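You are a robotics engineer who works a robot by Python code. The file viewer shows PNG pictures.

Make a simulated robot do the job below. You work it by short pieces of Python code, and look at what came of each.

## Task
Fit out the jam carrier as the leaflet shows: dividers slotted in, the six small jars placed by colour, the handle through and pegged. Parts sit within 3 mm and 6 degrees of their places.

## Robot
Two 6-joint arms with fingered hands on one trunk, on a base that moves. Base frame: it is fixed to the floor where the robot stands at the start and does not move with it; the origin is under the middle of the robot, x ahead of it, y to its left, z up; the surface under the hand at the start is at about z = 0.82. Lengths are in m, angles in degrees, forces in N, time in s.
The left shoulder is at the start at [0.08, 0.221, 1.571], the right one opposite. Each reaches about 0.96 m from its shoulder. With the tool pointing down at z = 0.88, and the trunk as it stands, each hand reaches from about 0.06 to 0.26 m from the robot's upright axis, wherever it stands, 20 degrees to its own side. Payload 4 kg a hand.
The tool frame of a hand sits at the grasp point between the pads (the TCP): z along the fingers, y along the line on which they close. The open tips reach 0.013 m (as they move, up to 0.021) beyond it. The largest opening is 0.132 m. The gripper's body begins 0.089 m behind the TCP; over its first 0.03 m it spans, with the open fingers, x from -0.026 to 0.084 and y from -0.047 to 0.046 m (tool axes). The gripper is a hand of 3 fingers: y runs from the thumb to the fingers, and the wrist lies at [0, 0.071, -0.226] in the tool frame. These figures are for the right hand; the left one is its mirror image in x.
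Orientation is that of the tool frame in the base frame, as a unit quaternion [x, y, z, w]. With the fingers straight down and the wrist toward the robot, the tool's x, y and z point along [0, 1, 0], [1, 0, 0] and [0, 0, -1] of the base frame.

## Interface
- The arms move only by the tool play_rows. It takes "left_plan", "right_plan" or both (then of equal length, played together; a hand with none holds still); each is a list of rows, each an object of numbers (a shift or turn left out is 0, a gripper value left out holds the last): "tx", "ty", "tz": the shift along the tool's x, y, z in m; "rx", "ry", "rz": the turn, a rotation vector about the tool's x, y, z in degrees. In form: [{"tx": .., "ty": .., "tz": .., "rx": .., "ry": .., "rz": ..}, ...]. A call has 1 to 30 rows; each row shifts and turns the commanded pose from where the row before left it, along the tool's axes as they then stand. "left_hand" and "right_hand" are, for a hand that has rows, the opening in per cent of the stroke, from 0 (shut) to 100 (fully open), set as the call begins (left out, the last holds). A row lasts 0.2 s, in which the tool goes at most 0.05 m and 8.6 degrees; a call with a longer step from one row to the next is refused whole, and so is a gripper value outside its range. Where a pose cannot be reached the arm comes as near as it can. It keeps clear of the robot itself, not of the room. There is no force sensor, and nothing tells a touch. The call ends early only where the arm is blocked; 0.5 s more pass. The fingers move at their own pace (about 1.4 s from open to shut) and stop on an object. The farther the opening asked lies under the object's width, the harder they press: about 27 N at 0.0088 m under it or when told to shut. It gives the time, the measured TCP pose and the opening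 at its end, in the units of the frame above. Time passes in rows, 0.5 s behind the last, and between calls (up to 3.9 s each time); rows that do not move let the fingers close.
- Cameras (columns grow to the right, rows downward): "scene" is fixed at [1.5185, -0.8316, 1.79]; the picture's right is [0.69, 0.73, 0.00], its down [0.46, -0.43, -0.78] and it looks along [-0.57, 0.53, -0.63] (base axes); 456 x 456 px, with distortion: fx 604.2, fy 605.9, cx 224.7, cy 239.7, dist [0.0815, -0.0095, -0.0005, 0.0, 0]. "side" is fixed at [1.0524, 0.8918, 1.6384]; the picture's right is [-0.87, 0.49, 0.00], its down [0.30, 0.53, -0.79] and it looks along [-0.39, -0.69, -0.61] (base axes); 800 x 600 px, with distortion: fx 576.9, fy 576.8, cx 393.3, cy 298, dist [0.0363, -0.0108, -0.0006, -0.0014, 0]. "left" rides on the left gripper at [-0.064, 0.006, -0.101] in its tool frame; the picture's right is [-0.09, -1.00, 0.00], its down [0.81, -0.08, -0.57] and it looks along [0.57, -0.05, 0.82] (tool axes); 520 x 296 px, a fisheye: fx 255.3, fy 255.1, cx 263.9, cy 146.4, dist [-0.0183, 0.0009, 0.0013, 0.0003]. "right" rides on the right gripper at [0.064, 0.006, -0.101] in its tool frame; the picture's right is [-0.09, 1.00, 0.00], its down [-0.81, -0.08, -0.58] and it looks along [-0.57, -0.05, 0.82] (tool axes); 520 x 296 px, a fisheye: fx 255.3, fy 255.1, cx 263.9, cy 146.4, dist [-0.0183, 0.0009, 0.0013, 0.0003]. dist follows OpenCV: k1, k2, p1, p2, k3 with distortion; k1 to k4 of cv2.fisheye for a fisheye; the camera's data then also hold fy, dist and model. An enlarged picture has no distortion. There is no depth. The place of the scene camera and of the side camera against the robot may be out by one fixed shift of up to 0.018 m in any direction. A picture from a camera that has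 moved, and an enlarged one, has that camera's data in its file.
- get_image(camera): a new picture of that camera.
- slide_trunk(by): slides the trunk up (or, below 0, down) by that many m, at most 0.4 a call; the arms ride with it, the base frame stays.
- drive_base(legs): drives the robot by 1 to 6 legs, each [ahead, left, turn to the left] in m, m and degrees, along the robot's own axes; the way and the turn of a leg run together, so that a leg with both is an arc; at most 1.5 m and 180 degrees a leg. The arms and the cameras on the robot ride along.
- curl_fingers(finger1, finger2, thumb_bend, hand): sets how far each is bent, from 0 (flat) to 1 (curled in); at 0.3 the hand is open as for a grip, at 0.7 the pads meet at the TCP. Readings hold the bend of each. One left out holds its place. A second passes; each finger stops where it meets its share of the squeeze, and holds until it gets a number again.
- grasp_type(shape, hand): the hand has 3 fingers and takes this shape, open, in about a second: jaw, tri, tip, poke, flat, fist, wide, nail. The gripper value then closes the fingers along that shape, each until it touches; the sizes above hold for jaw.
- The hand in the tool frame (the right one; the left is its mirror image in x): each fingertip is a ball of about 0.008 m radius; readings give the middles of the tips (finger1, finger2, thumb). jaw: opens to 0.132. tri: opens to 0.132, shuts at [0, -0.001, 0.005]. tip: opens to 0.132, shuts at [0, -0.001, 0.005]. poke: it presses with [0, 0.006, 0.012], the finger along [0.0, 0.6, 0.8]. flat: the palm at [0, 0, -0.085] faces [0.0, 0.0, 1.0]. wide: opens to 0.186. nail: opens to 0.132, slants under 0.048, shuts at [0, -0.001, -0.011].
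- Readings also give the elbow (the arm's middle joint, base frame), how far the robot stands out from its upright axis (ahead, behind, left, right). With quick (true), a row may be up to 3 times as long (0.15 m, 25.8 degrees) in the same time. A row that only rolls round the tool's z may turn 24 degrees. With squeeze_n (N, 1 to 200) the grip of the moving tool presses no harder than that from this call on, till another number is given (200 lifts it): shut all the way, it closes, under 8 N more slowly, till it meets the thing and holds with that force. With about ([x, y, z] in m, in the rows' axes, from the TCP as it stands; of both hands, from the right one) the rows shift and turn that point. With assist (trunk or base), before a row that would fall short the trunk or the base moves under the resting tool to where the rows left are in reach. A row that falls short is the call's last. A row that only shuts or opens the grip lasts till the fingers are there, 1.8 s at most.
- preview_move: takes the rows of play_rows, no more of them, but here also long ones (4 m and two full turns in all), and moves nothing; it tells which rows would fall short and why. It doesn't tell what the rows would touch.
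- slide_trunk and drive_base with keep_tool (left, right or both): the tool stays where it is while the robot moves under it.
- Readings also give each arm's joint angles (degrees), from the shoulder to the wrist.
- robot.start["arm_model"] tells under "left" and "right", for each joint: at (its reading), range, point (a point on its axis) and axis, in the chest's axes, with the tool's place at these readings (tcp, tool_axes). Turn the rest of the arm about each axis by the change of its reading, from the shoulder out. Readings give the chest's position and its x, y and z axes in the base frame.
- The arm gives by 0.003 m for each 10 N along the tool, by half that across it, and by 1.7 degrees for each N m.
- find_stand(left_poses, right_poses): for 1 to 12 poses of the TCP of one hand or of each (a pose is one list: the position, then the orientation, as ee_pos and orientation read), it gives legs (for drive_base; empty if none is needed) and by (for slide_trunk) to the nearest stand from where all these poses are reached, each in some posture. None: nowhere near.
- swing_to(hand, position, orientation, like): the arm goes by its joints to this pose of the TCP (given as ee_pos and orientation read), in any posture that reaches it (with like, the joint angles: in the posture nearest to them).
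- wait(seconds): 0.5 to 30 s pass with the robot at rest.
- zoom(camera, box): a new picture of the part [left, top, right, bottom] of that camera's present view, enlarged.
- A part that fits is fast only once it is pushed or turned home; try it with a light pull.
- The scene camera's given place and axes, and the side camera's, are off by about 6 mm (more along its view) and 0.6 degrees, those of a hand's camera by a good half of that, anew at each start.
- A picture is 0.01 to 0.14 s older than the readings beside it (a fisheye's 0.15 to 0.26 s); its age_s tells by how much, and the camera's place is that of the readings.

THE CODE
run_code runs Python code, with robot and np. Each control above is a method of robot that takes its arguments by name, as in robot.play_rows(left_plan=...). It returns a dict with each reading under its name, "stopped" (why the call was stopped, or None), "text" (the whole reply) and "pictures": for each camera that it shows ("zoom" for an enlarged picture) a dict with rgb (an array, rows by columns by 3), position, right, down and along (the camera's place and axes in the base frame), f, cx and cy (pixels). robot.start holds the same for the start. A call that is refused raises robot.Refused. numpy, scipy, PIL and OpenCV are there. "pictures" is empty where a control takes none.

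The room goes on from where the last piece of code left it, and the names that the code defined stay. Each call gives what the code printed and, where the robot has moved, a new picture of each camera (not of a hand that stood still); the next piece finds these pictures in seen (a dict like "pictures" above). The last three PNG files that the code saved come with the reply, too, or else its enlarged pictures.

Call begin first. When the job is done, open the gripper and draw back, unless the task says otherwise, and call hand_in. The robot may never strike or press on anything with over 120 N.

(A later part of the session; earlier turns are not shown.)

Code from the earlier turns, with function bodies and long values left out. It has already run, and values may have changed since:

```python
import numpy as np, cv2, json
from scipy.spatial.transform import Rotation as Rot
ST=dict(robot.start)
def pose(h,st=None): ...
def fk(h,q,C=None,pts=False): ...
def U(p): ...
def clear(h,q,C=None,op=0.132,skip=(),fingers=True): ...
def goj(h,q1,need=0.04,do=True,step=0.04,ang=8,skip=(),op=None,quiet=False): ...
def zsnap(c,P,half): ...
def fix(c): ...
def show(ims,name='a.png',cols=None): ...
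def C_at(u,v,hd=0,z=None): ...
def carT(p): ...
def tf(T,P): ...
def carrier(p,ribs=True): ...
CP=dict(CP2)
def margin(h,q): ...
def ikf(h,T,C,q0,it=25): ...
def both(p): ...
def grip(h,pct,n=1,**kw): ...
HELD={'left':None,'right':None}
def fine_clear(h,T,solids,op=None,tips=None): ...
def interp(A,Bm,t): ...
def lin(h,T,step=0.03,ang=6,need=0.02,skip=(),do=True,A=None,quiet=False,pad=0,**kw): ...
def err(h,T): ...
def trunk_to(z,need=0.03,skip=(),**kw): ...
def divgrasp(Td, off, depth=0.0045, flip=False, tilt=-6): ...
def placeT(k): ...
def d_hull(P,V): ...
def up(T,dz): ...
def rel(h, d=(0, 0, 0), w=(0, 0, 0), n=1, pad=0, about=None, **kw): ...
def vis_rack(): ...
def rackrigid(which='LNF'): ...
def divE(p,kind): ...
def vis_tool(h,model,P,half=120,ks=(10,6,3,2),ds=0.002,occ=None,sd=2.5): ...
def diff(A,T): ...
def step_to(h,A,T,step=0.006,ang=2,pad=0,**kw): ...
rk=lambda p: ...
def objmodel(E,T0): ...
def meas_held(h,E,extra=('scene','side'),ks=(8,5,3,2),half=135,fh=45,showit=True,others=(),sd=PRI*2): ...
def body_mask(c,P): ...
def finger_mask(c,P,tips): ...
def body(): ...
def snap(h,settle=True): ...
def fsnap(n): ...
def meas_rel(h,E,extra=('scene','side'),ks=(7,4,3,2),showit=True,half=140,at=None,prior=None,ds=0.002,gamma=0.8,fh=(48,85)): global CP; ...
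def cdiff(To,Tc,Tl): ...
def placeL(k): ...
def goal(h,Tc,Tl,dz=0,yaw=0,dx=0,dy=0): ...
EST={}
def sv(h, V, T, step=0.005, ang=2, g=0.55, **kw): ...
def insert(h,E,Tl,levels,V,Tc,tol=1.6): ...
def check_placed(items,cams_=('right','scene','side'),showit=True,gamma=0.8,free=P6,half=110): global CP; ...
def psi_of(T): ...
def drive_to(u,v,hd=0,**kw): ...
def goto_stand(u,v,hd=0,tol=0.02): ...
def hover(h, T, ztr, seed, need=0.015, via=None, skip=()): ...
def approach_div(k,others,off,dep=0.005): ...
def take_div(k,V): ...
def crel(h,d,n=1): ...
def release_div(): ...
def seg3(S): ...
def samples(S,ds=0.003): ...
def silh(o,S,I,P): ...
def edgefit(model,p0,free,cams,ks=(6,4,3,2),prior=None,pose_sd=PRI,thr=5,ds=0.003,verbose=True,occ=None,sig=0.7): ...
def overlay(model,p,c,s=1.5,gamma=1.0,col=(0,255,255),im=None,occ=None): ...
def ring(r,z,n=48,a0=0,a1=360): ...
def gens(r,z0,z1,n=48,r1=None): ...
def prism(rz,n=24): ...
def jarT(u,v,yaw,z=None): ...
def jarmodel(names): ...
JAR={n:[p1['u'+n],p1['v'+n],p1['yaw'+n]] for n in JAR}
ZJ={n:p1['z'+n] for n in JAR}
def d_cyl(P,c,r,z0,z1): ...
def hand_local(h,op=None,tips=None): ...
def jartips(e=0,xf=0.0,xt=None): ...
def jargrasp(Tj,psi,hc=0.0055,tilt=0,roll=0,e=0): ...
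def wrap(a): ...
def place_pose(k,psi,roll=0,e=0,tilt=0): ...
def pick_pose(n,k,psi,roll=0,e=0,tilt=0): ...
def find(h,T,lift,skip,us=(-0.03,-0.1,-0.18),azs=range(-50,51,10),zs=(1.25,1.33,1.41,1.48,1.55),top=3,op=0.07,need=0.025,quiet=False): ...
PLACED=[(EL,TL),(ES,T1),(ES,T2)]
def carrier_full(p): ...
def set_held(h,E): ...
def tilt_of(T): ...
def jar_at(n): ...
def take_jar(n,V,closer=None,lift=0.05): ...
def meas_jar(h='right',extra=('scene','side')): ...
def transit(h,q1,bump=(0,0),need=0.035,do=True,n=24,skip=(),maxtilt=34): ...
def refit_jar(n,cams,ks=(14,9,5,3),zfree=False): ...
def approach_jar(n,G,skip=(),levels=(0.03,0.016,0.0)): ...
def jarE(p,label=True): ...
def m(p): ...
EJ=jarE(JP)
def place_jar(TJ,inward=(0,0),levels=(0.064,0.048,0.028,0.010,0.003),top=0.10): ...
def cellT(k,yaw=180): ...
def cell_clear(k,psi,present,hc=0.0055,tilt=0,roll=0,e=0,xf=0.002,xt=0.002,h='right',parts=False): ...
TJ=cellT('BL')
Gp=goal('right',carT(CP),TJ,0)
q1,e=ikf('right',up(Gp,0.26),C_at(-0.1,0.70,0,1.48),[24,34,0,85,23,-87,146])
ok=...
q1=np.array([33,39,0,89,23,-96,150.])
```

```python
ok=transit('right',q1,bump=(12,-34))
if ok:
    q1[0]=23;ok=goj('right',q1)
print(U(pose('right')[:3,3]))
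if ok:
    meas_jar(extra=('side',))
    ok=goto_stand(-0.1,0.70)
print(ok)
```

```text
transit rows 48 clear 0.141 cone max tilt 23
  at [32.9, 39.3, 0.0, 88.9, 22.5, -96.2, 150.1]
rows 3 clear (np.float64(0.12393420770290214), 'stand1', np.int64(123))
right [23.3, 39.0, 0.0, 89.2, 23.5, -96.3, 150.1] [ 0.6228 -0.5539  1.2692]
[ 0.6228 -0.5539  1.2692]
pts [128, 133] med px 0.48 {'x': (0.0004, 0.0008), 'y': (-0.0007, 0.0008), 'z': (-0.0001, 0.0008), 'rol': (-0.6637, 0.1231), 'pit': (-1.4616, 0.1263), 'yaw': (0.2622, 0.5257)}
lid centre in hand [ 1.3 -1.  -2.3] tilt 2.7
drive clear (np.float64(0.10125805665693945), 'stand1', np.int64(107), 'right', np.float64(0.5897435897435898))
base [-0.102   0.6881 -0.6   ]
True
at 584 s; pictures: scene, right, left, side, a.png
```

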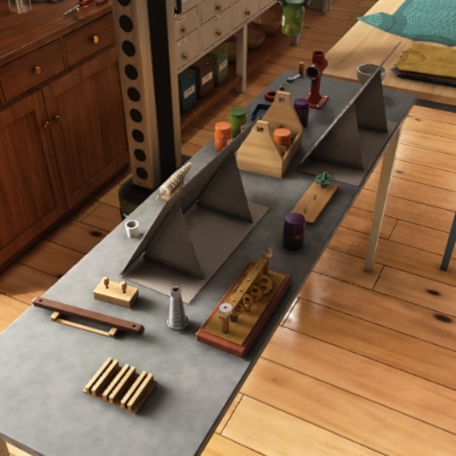

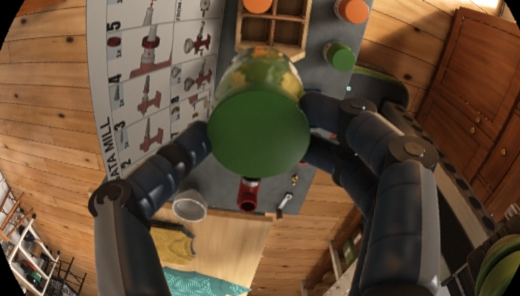

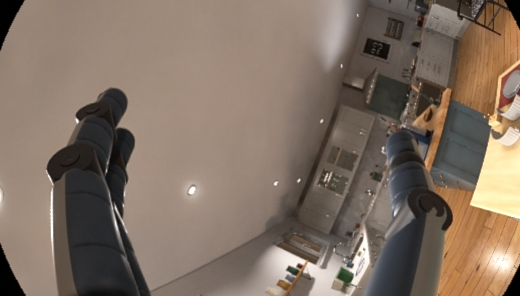

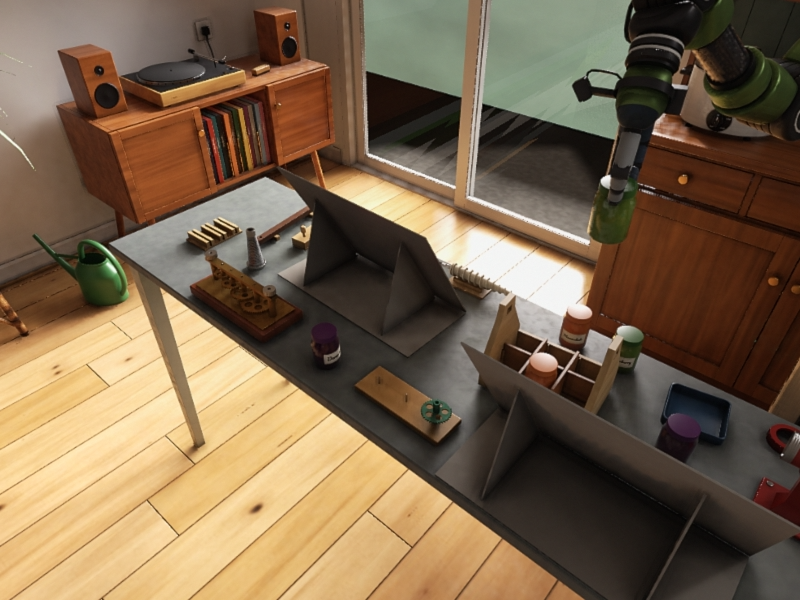

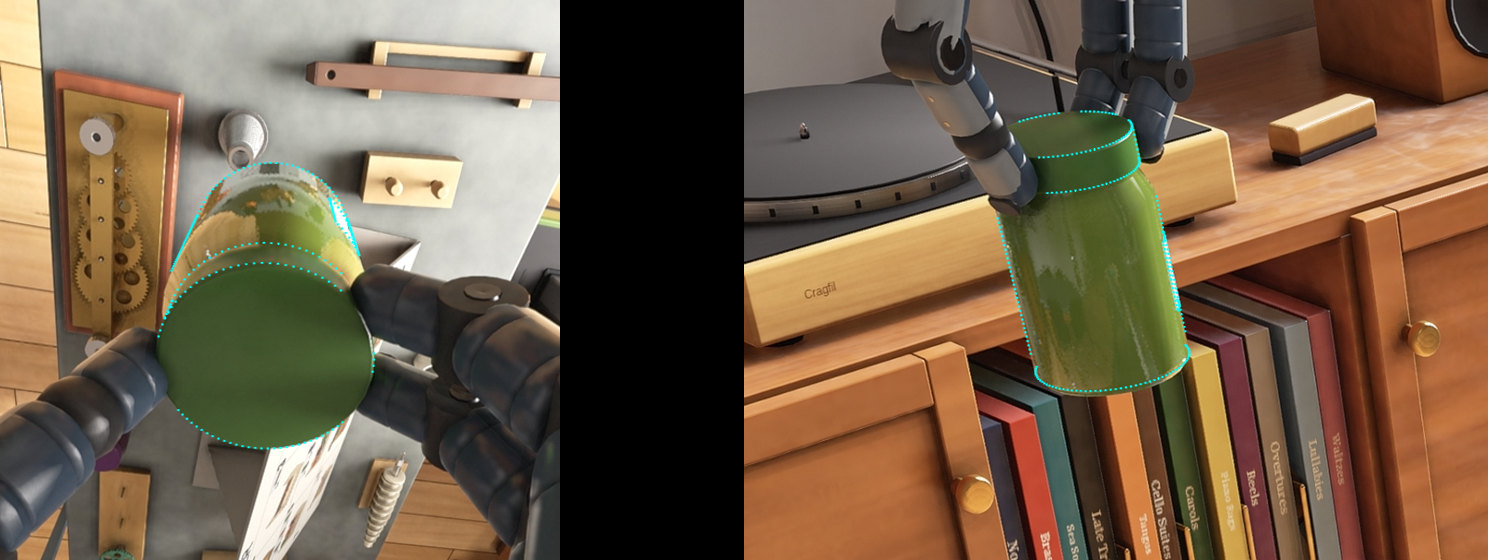

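```python
Gh=goal('right',carT(CP),TJ,0.19,0,0,-0.004)
ok=hover('right',Gh,1.48,[24,34,0,85,23,-87,146],need=0.01)
if ok:
    out=place_jar(TJ,inward=(0,-0.004))
    V,To,Tc=out;print(fine_clear('right',V,[tf(Tc@np.linalg.inv(carT(CP)),x) for x in carrier(CP,False)[1]],tips=ST['right_fingertips']))
```

```text
hover q [ 22.  33.   0.  88.  22. -86. 148.] 0.0
trunk 1.4802 clear 0.032
carrier moved [ 0.9 -0.2] 0.05 | slip in hand [ 0.1  0.1 -0.4] [ 0.6 -0.1  0. ]
(array([  6.9,  -5.3, 189.3]), array([-0.58,  0.17, -0.12])) [1072, 1180, 1449] 0.33
carrier moved [-0.2  0.5] -0.0 | slip in hand [-0.1 -0.1  0. ] [-0.1  0.1 -0.3]
0.189 (array([  0.3,  -3.3, 188.9]), array([ 0.22, -0.04, -0.43])) [976, 1176, 1450] 0.32
carrier moved [-0.1  0.2] -0.03 | slip in hand [-0.1  0.1  0.3] [-0.1  0.1  0. ]
0.1 (array([ 0.9, -1.9, 99.2]), array([-0.19, -0.06,  0.1 ])) [767, 1160, 1252] 0.33
carrier moved [ 0.1 -0.8] -0.01 | slip in hand [-0.2  0.2 -0.8] [ 0.1 -0.1 -0.1]
(array([ 0.1, -4.9, 64.2]), array([-0.09,  0.13,  0.03]))
carrier moved [-0.1  0.1] -0.0 | slip in hand [ 0.1 -0.4  0.7] [-0.3  0.2  0.1]
0.064 (array([-1.4, -1.1, 63.9]), array([ 0.08, -0.08,  0.22])) [782, 1223, 1184] 0.34
carrier moved [0.1 0.3] -0.01 | slip in hand [-0.1 -0.  -0. ] [-0.   0.  -0.1]
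 again (array([ 0.7, -0.6, 61.6]), array([ 0.08, -0.13,  0.16]))
carrier moved [-0.3  0. ] -0.01 | slip in hand [-0.  -0.   0.1] [-0.  0. -0.]
0.048 (array([-0.7,  0.6, 48.8]), array([ 0.15, -0.16,  0.1 ])) [788, 1258, 1172] 0.34
carrier moved [-0.1  0.2] -0.01 | slip in hand [ 0.  -0.1 -0. ] [-0.1 -0.1  0.2]
0.028 (array([ 0.2,  0.4, 28.6]), array([ 0.24, -0.02, -0.15])) [736, 1219, 1114] 0.32
carrier moved [ 0.5 -0.3] 0.0 | slip in hand [ 0.1 -0.1  0.2] [-0.2 -0.  -0.9]
0.01 (array([ 0.9,  0.7, 10.7]), array([ 0.5 ,  0.01, -1.11])) [664, 1141, 1087] 0.32
carrier moved [-0.4  0.5] -0.01 | slip in hand [-0.2 -0.1 -0.2] [-0.1  0.2 -0.8]
0.003 (array([-1.8,  0.3,  2.5]), array([ 0.18, -0.13, -0.9 ])) [635, 1078, 1066] 0.32
(0.0097, 8, [-0.012, 0.03, -0.089])
at 604 s; pictures: scene, right, left, side, a.png
```

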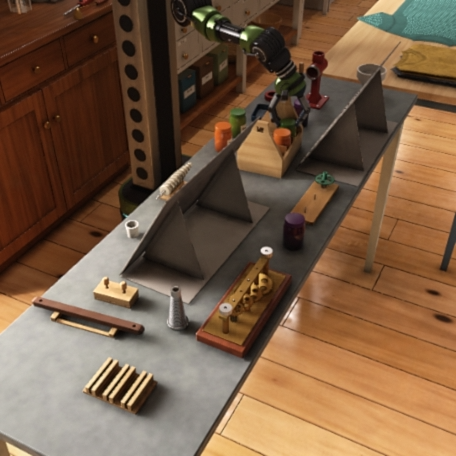

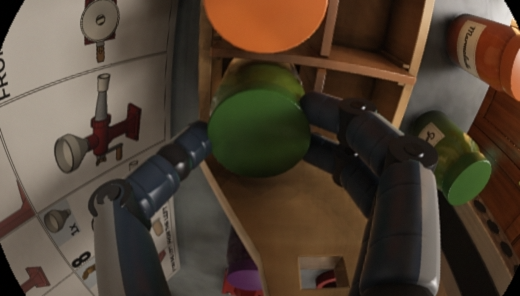

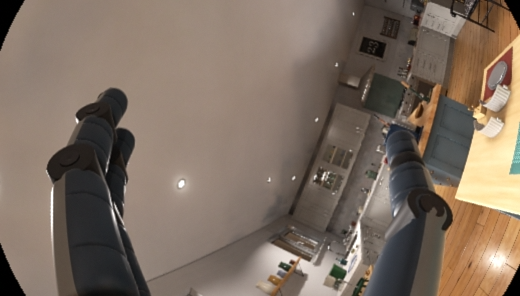

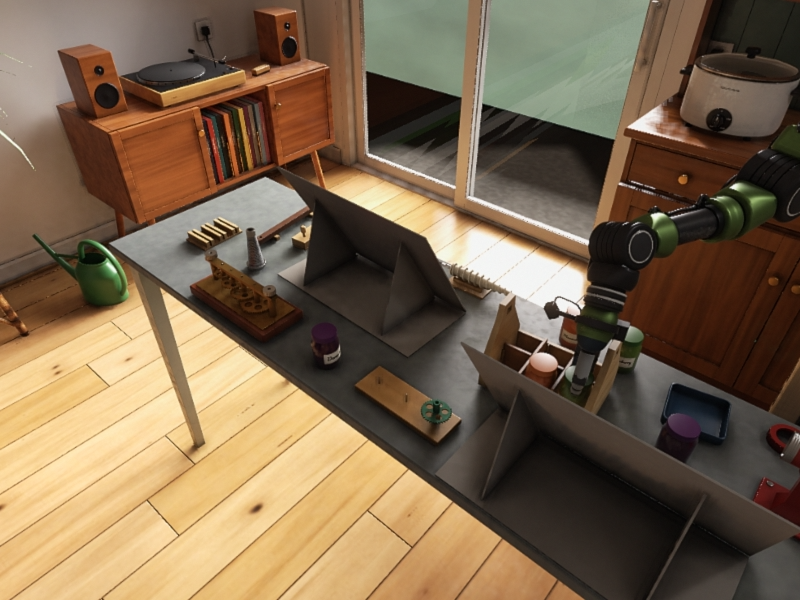

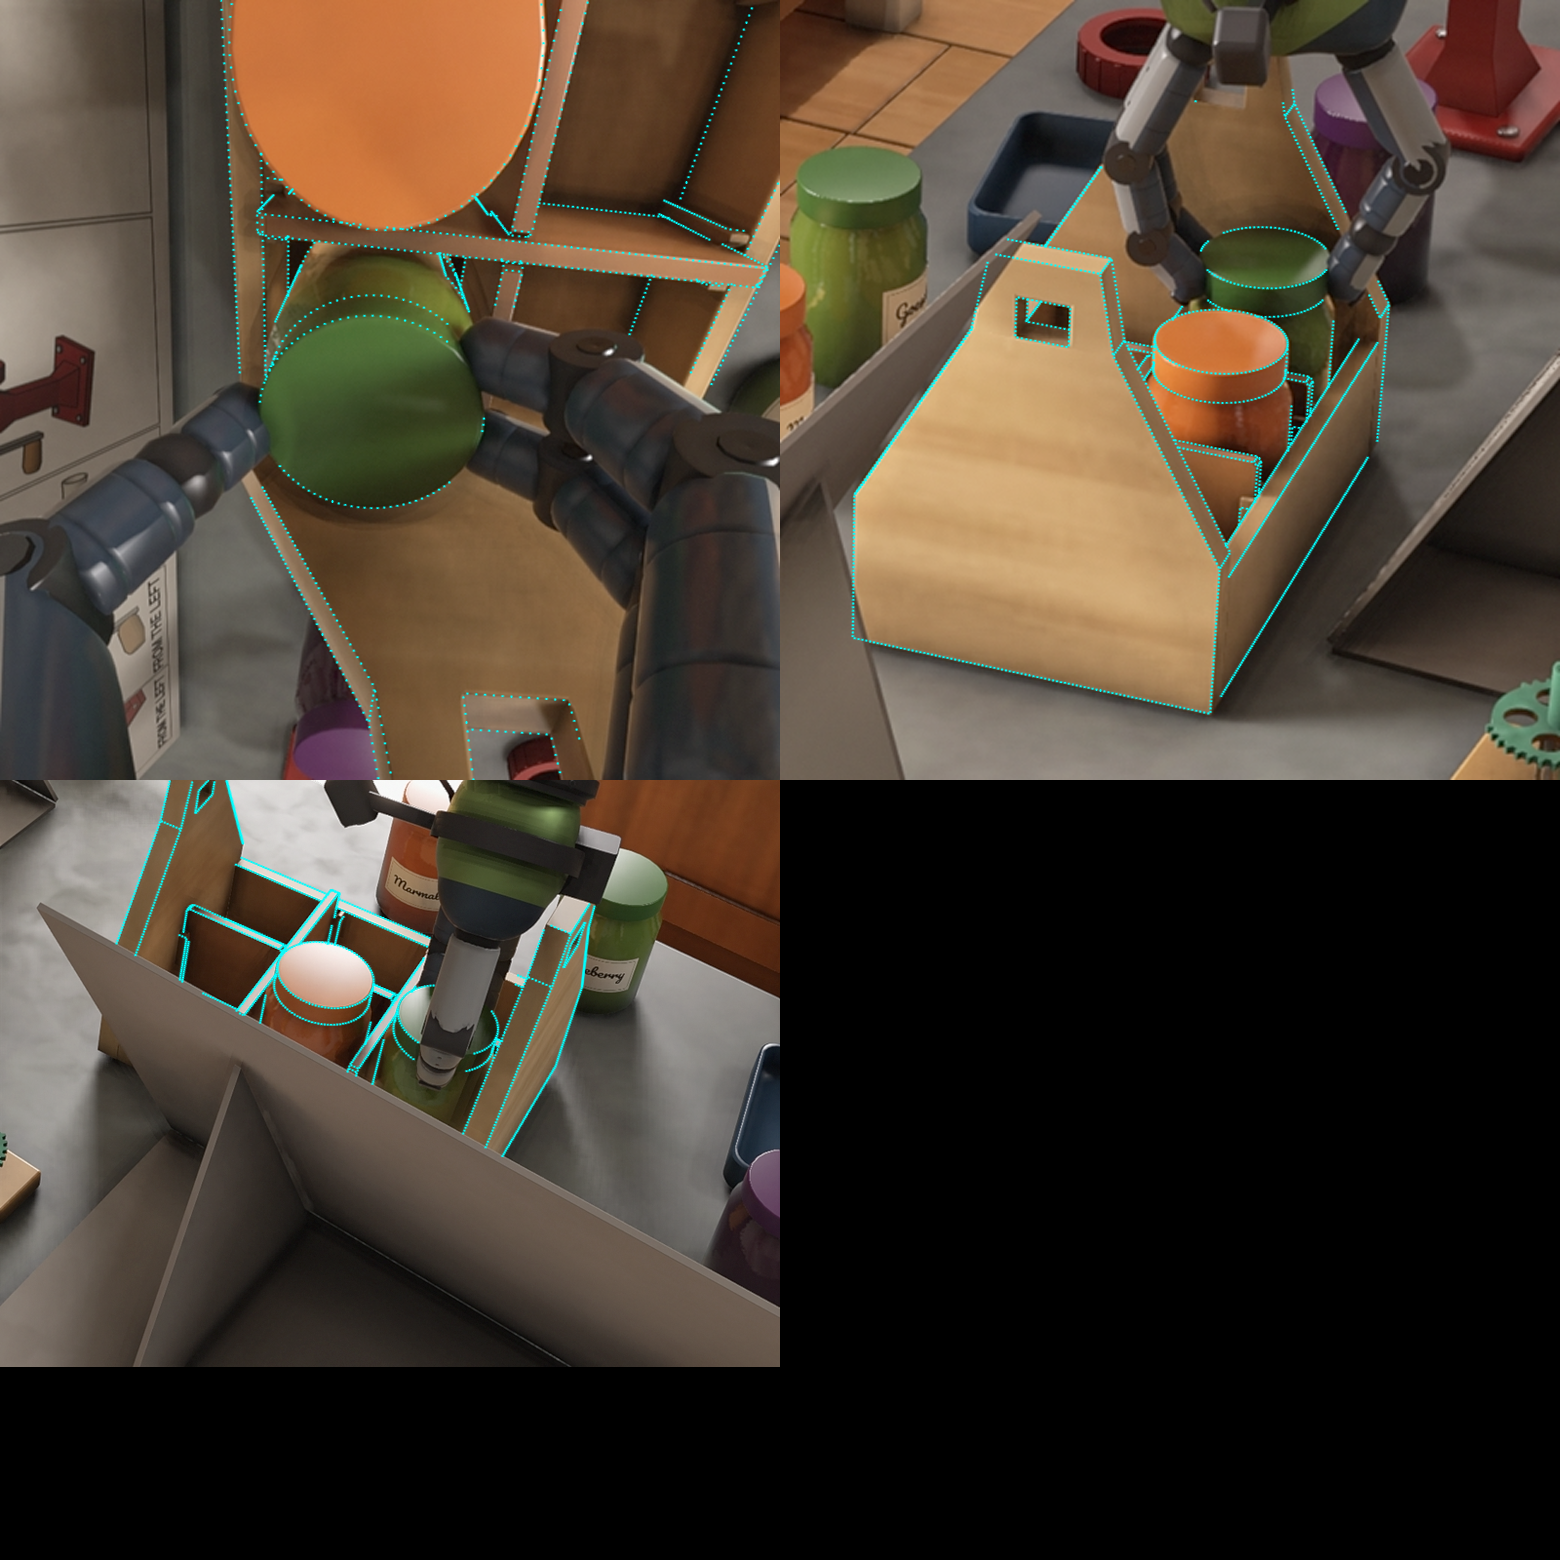

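```python
def set_down(out,TJ):
    V,To,Tc=out;pr=dict(yaw=0.2)
    for i in range(3):
        sv('right',V,goal('right',Tc,TJ,0.0),0.002)
        V,To,Tc=meas_rel('right',EJ,showit=False,prior=pr);d=cdiff(To,Tc,TJ);print(d,edgefit.npts,round(edgefit.med,2))
        if d[0][2]<0.6 and np.abs(d[0][:2]).max()<1.5: return V,To,Tc
        if d[0][2]<0.6: break
    return V,To,Tc
def leave_jar(k,inward=(0,0),opener=None,lift=0.085):
    if opener: opener()
    else: grip('right',42)
    print(ST['right_fingertips'],ST['right_opening']);HELD['right']=None;EST['right']=None
    crel('right',(0,0,0.02),n=4);crel('right',(inward[0],inward[1],lift-0.02),n=4)
    p=check_placed([(EJ,cellT(k))]);N=cellT(k);N[:3,3]+=[p['x0'],p['y0'],p['z0']];PLACED.append((EJ,N));return p
out=set_down(out,TJ);d=cdiff(out[1],out[2],TJ)
if d[0][2]<0.8 and np.abs(d[0][:2]).max()<1.6: leave_jar('BL',(0,-0.005))
```

```text
carrier moved [ 0.  -0.5] 0.01 | slip in hand [ 0.1  0.  -0. ] [-0.  0. -0.]
(array([0.4, 0.3, 0.7]), array([-0.  ,  0.04,  0.2 ])) [581, 1078, 1048] 0.31
carrier moved [0.1 0.5] -0.01 | slip in hand [-0.  -0.2 -0.1] [-0.   0.1  0. ]
(array([-0.7,  0.4,  0.1]), array([ 0.04, -0.06,  0.23])) [607, 1068, 1039] 0.32
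[[0.0118, 0.0351, 0.0053], [-0.0121, 0.0345, 0.0048], [0.0001, -0.0375, 0.0038]] 0.0561
carrier 0.531 0.2078 5.13
 item 0 {'x': -0.1, 'y': 0.2, 'z': 0.2, 'rol': 0.3, 'pit': 0.0, 'yaw': 0.9}
at 611 s; pictures: scene, right, side, a.png
```

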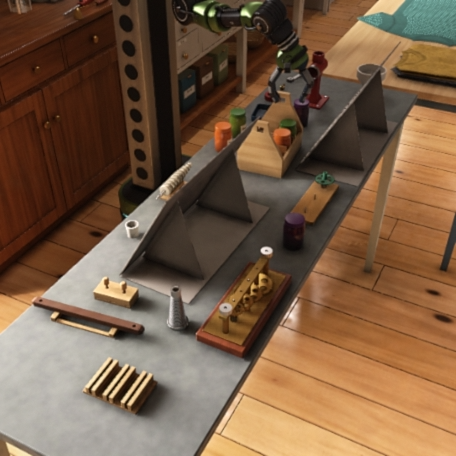

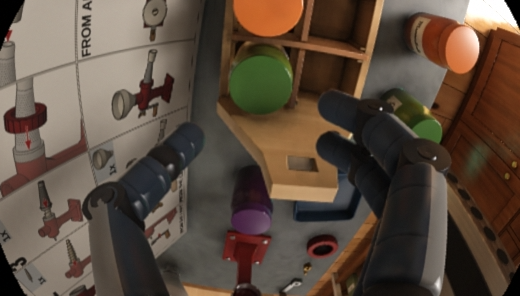

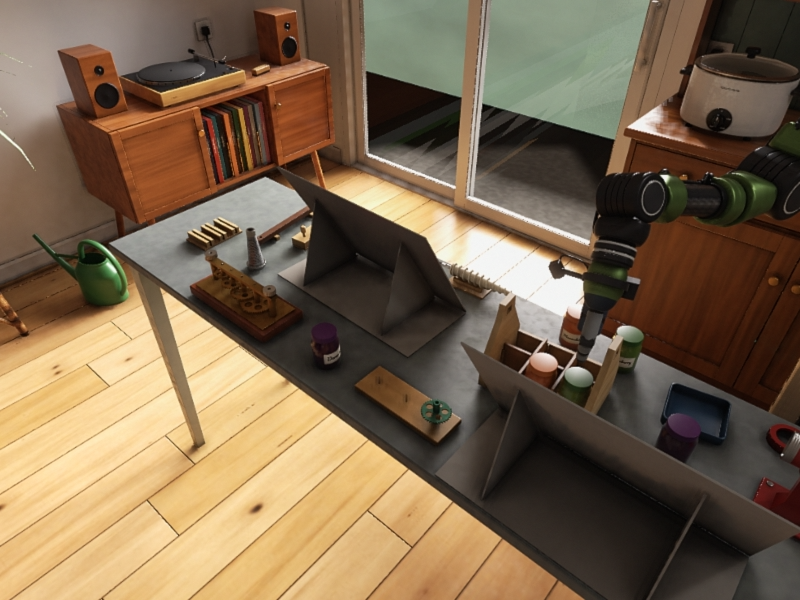

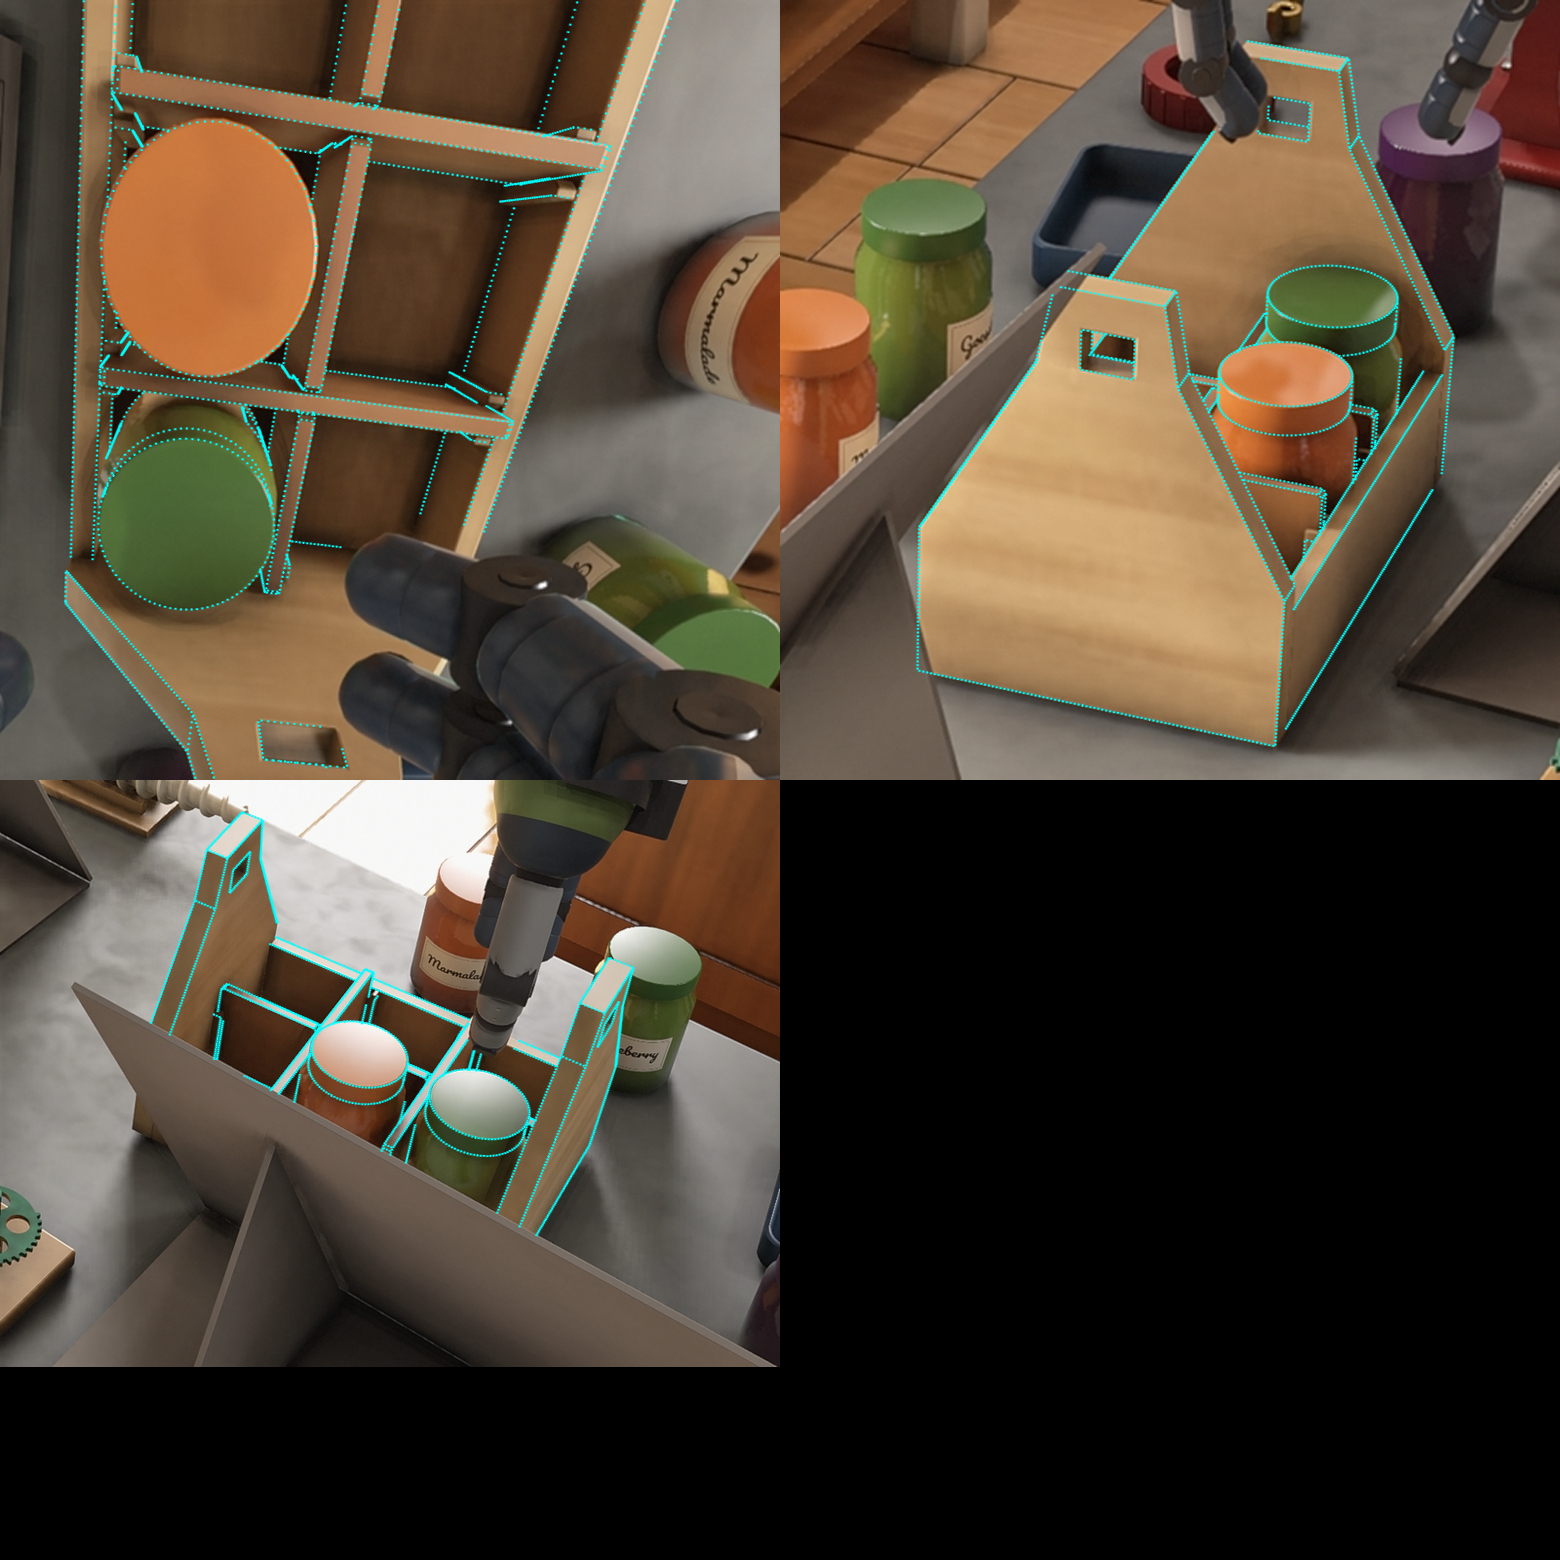

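```python
ok=trunk_to(1.585,need=0.0,skip=('carrier',))
ok=ok and lin('right',up(pose('right'),1.25-pose('right')[2,3]),skip=('carrier',))
print(ST['right_joint angles'])
P=tf(jarT(*JAR['pM'],ZJ['pM']),[0,0,0.045])
cams=[fix(zsnap(fsnap('scene'),P,38)),fix(zsnap(fsnap('side'),P,45))]
show(refit_jar('pM',cams),cols=3)
for psi in (165,170,175,180):
    G=pick_pose('pM','BR',psi);print(psi,psi_of(G))
    find('right',G,0.15,('pM',),us=(0.0,0.06,0.1,0.12),azs=range(-40,41,8),zs=(1.41,1.48,1.52,1.56,1.58),top=3,need=0.03)
```

```text
trunk 1.5843 clear 0.118
lin rows 6 margin 22 clear 0.168 ('stand2', np.int64(49)) [ 22.  36.   0.  91.  23. -93. 148.]
  err mm/deg (array([-1.8, -1.7, -1. ]), array([-0.17, -0.32, -0.05]))
[22.4, 35.7, 0.0, 91.2, 23.3, -93.1, 147.7]
pM [ 0.7518 -0.1505 93.2655] moved mm [-0.  0.] pts [124, 170] 0.51
165 78.26553275887865
   m19 0.12 0.32 1.52 [ 17  41   0  31 -42 -73 -83] [  17   35    0   67  -40  -96 -102] 0.033 stand1
   m14 0.1 0.23 1.52 [  9  42   0  31 -41 -78 -77] [   9   36    0   67  -41 -101  -96] 0.033 stand1
   m11 0.12 0.23 1.56 [  9  42   0  23 -42 -73 -71] [  9  31   0  68 -41 -99 -94] 0.043 gears
170 83.26553275887868
   m17 0.12 0.23 1.56 [  9  38   0  29 -43 -72 -77] [  9  30   0  69 -40 -96 -98] 0.042 gears
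   m14 0.12 0.41 1.48 [ 26  48   0  26 -42 -65 -94] [  26   42    0   62  -37  -89 -114] 0.035 stand1
   m13 0.12 0.15 1.56 [  1  36   0  34 -41 -79 -72] [   1   29    0   71  -41 -102  -92] 0.039 stand1
175 88.26553275887866
   m22 0.12 0.23 1.56 [  9  36   0  34 -43 -70 -82] [   9   29    0   71  -40  -93 -102] 0.039 stand1
   m16 0.12 0.15 1.56 [  1  34   0  38 -41 -77 -77] [  1  28   0  73 -41 -99 -96] 0.033 stand1
   m14 0.12 0.15 1.58 [  1  38   0  26 -43 -71 -72] [  1  28   0  70 -40 -97 -94] 0.042 gears
180 93.26553275887866
   m24 0.12 0.23 1.56 [  9  34   0  38 -43 -68 -87] [   9   28    0   73  -39  -91 -106] 0.033 stand1
   m20 0.12 0.15 1.58 [  1  35   0  32 -43 -70 -77] [  1  27   0  72 -40 -94 -98] 0.041 stand1
   m16 0.1 0.15 1.56 [  1  39   0  28 -43 -70 -78] [  1  30   0  69 -40 -95 -99] 0.040 stand1
at 615 s; pictures: scene, right, left, side, a.png
```

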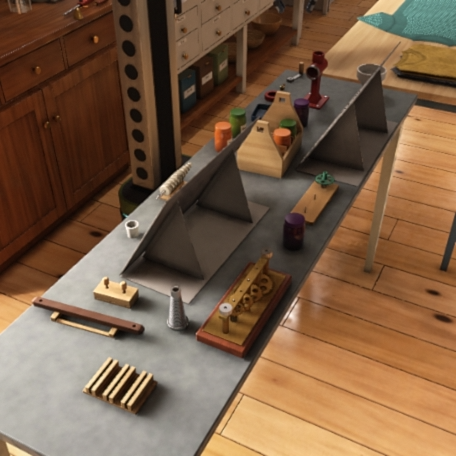

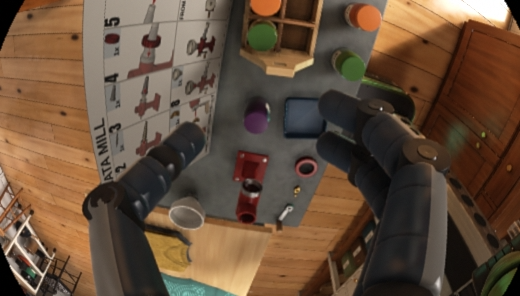

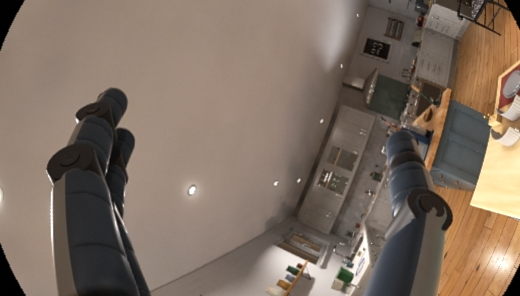

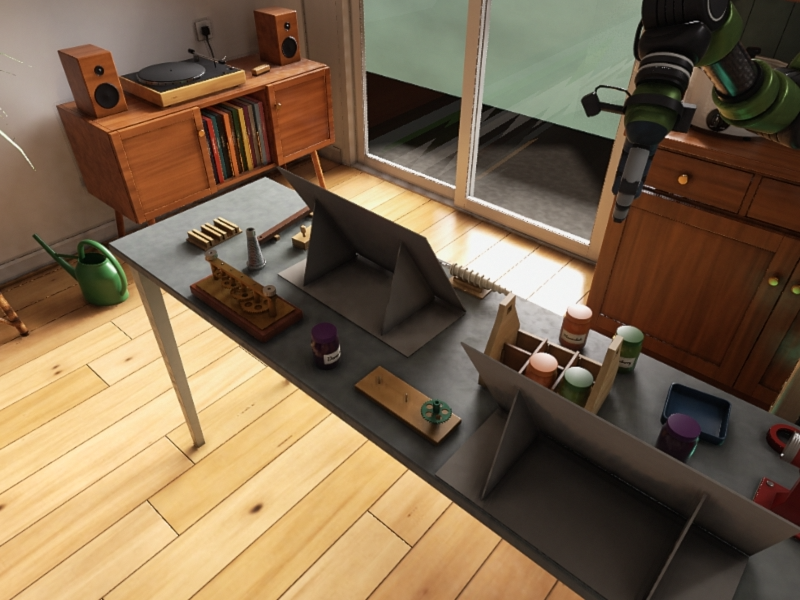

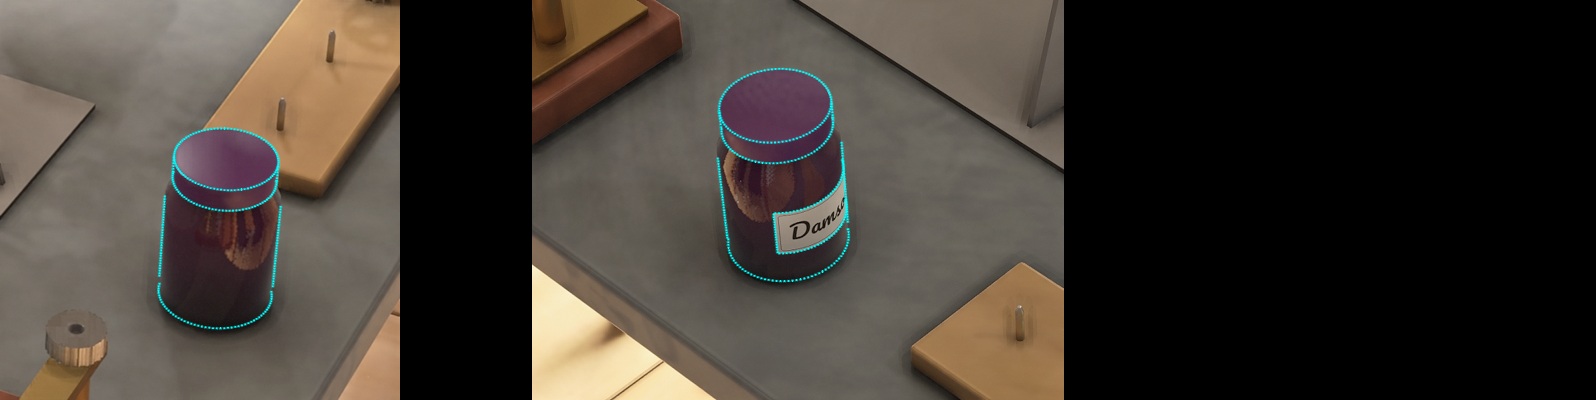

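```python
G=pick_pose('pM','BR',172)
Cst=C_at(0.12,0.23,0,1.584)
qh,e=ikf('right',up(G,0.30),Cst,[9,30,0,69,-40,-96,-98]);print(np.round(qh),e,margin('right',qh))
qh2=qh.copy();qh2[1]+=6
print(U(fk('right',qh2,Cst)[:3,3]),clear('right',qh2,Cst))
ok=goto_stand(-0.2,0.23)
ok=ok and goj('right',qh2,need=0.06)
ok=ok and goto_stand(0.12,0.23)
print(ok)
```

```text
[   9.   34.    0.   84.  -43. -109. -112.] 6.292263374866632e-06 6.3427277418816175
[ 0.7884 -0.1564  1.2613] (np.float64(0.18431521948013335), 'stand1', np.int64(2))
drive clear (np.float64(0.1610799111658247), 'stand1', np.int64(49), 'right', np.float64(0.6666666666666666))
base [-0.2001  0.2323 -0.5   ]
rows 35 clear (np.float64(0.17323547744204523), 'stand1', np.int64(49))
right [9.2, 40.2, 0.0, 84.1, -42.4, -108.5, -112.2] [ 0.4687 -0.1587  1.2582]
drive clear (np.float64(0.15521776195762466), 'stand1', np.int64(7), 'right', np.float64(0.41025641025641024))
base [0.1193 0.2333 0.4   ]
True
at 629 s; pictures: scene, right, left, side
```

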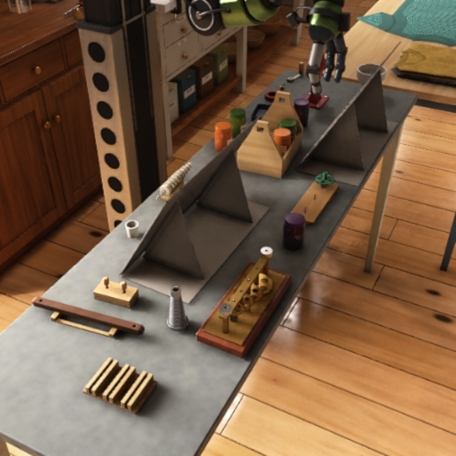

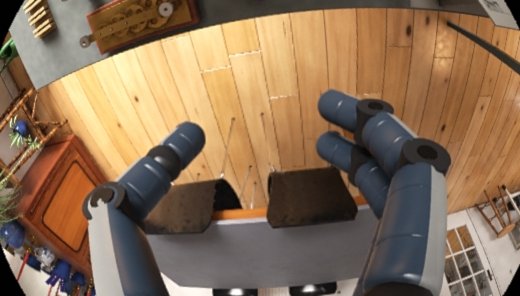

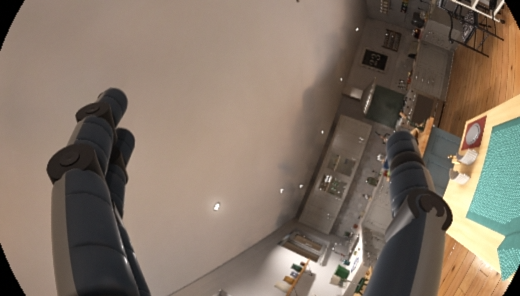

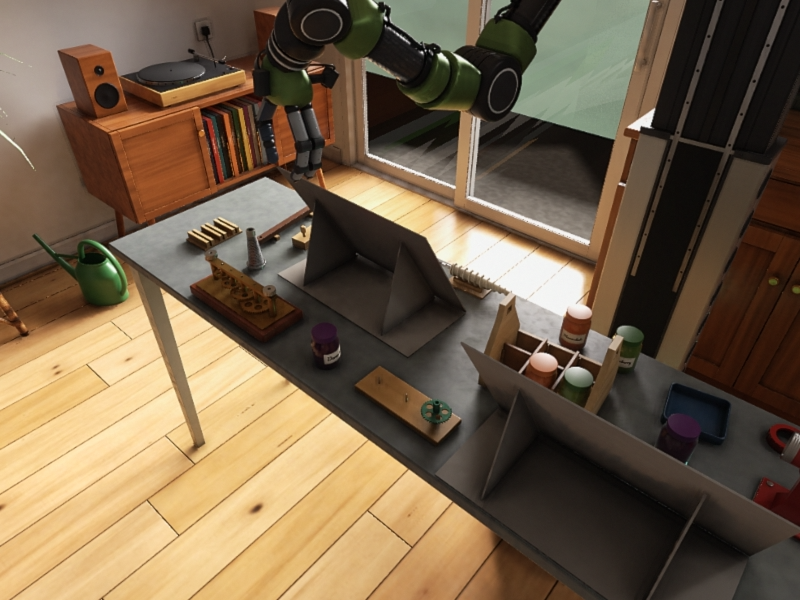

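```python
grip('right',54)
ok=trunk_to(1.56) and lin('right',up(G,0.22)) and lin('right',up(G,0.11))
if ok:
    cams=[fix(zsnap(snap('right'),P,90)),fix(zsnap(fsnap('scene'),P,38)),fix(zsnap(fsnap('side'),P,45))]
    show(refit_jar('pM',cams),cols=3)
    G=pick_pose('pM','BR',172);print(lin('right',G,do=False,skip=('pM',)))
```

```text
trunk 1.5604 clear 0.165
lin rows 4 margin 7 clear 0.121 ('stand1', np.int64(3)) [  10.   32.    0.   79.  -41. -103. -107.]
  err mm/deg (array([-1.9, -0.3,  1.1]), array([ 0.09, -0.14, -0.17]))
lin rows 4 margin 15 clear 0.079 ('stand1', np.int64(4)) [ 10.  30.   0.  63. -40. -89. -96.]
  err mm/deg (array([ 1.8, -4.8,  0.4]), array([0.02, 0.11, 0.29]))
pM [ 0.752  -0.1515 93.3502] moved mm [ 0.2 -1. ] pts [148, 127, 189] 0.57
lin rows 4 margin 19 clear 0.041 ('gears', np.int64(63)) [ 10.  38.   0.  31. -43. -71. -80.]
True
at 635 s; pictures: scene, right, left, side, a.png
```

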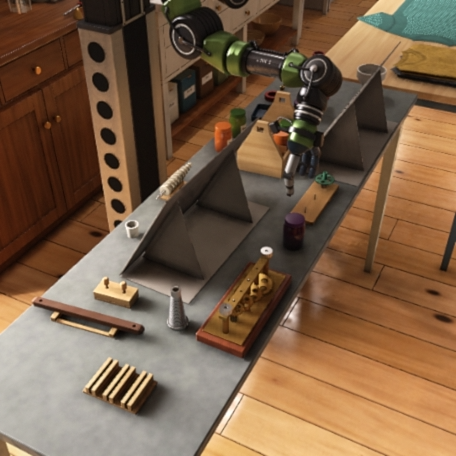

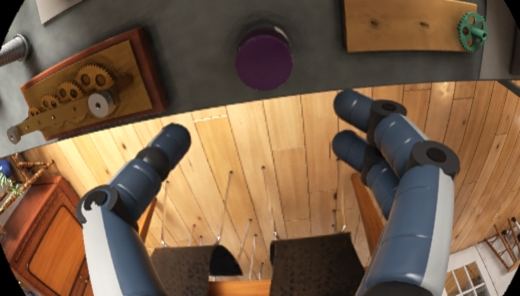

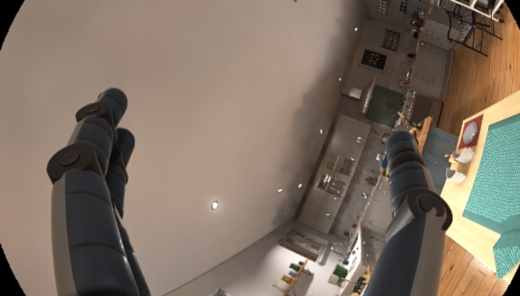

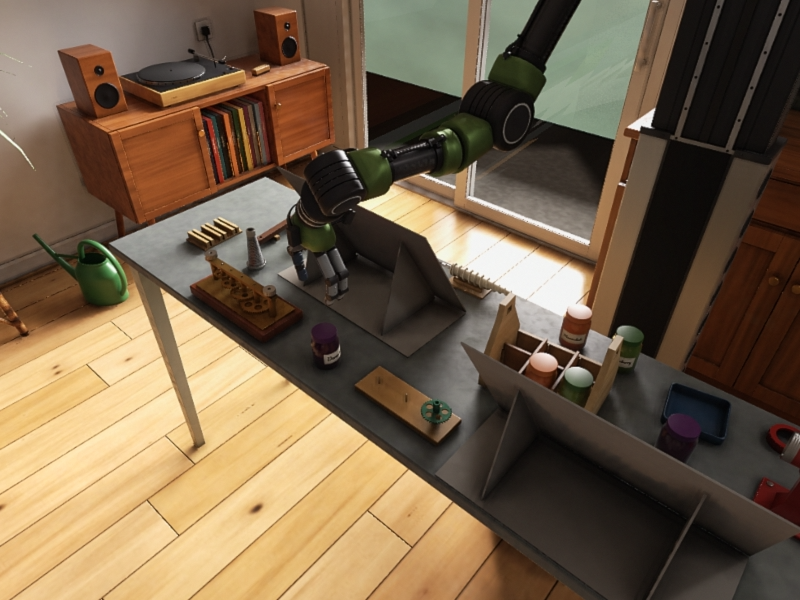

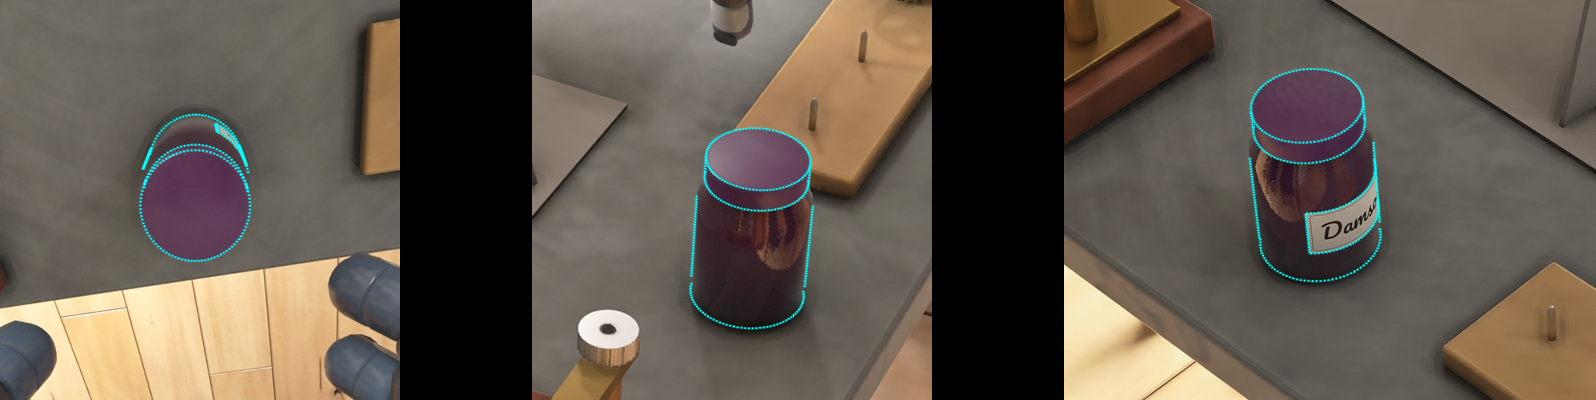

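```python
V=approach_jar('pM',G)
```

```text
(array([-0.8,  2.1, 48.9]), array([-0.03,  0.32, -0.22])) [155] 0.34
(array([ 0.7,  0.2, 29.5]), array([ 0.13, -0.03,  0.28])) [157] 0.47
(array([-0.4, -0.1, 15.9]), array([ 0.08, -0.04,  0.27])) [157] 0.48
(array([ 1.3, -0.5, -1. ]), array([-0.27,  0.03, -0.17])) [158] 0.42
at 642 s; pictures: scene, right, side, a.png
```

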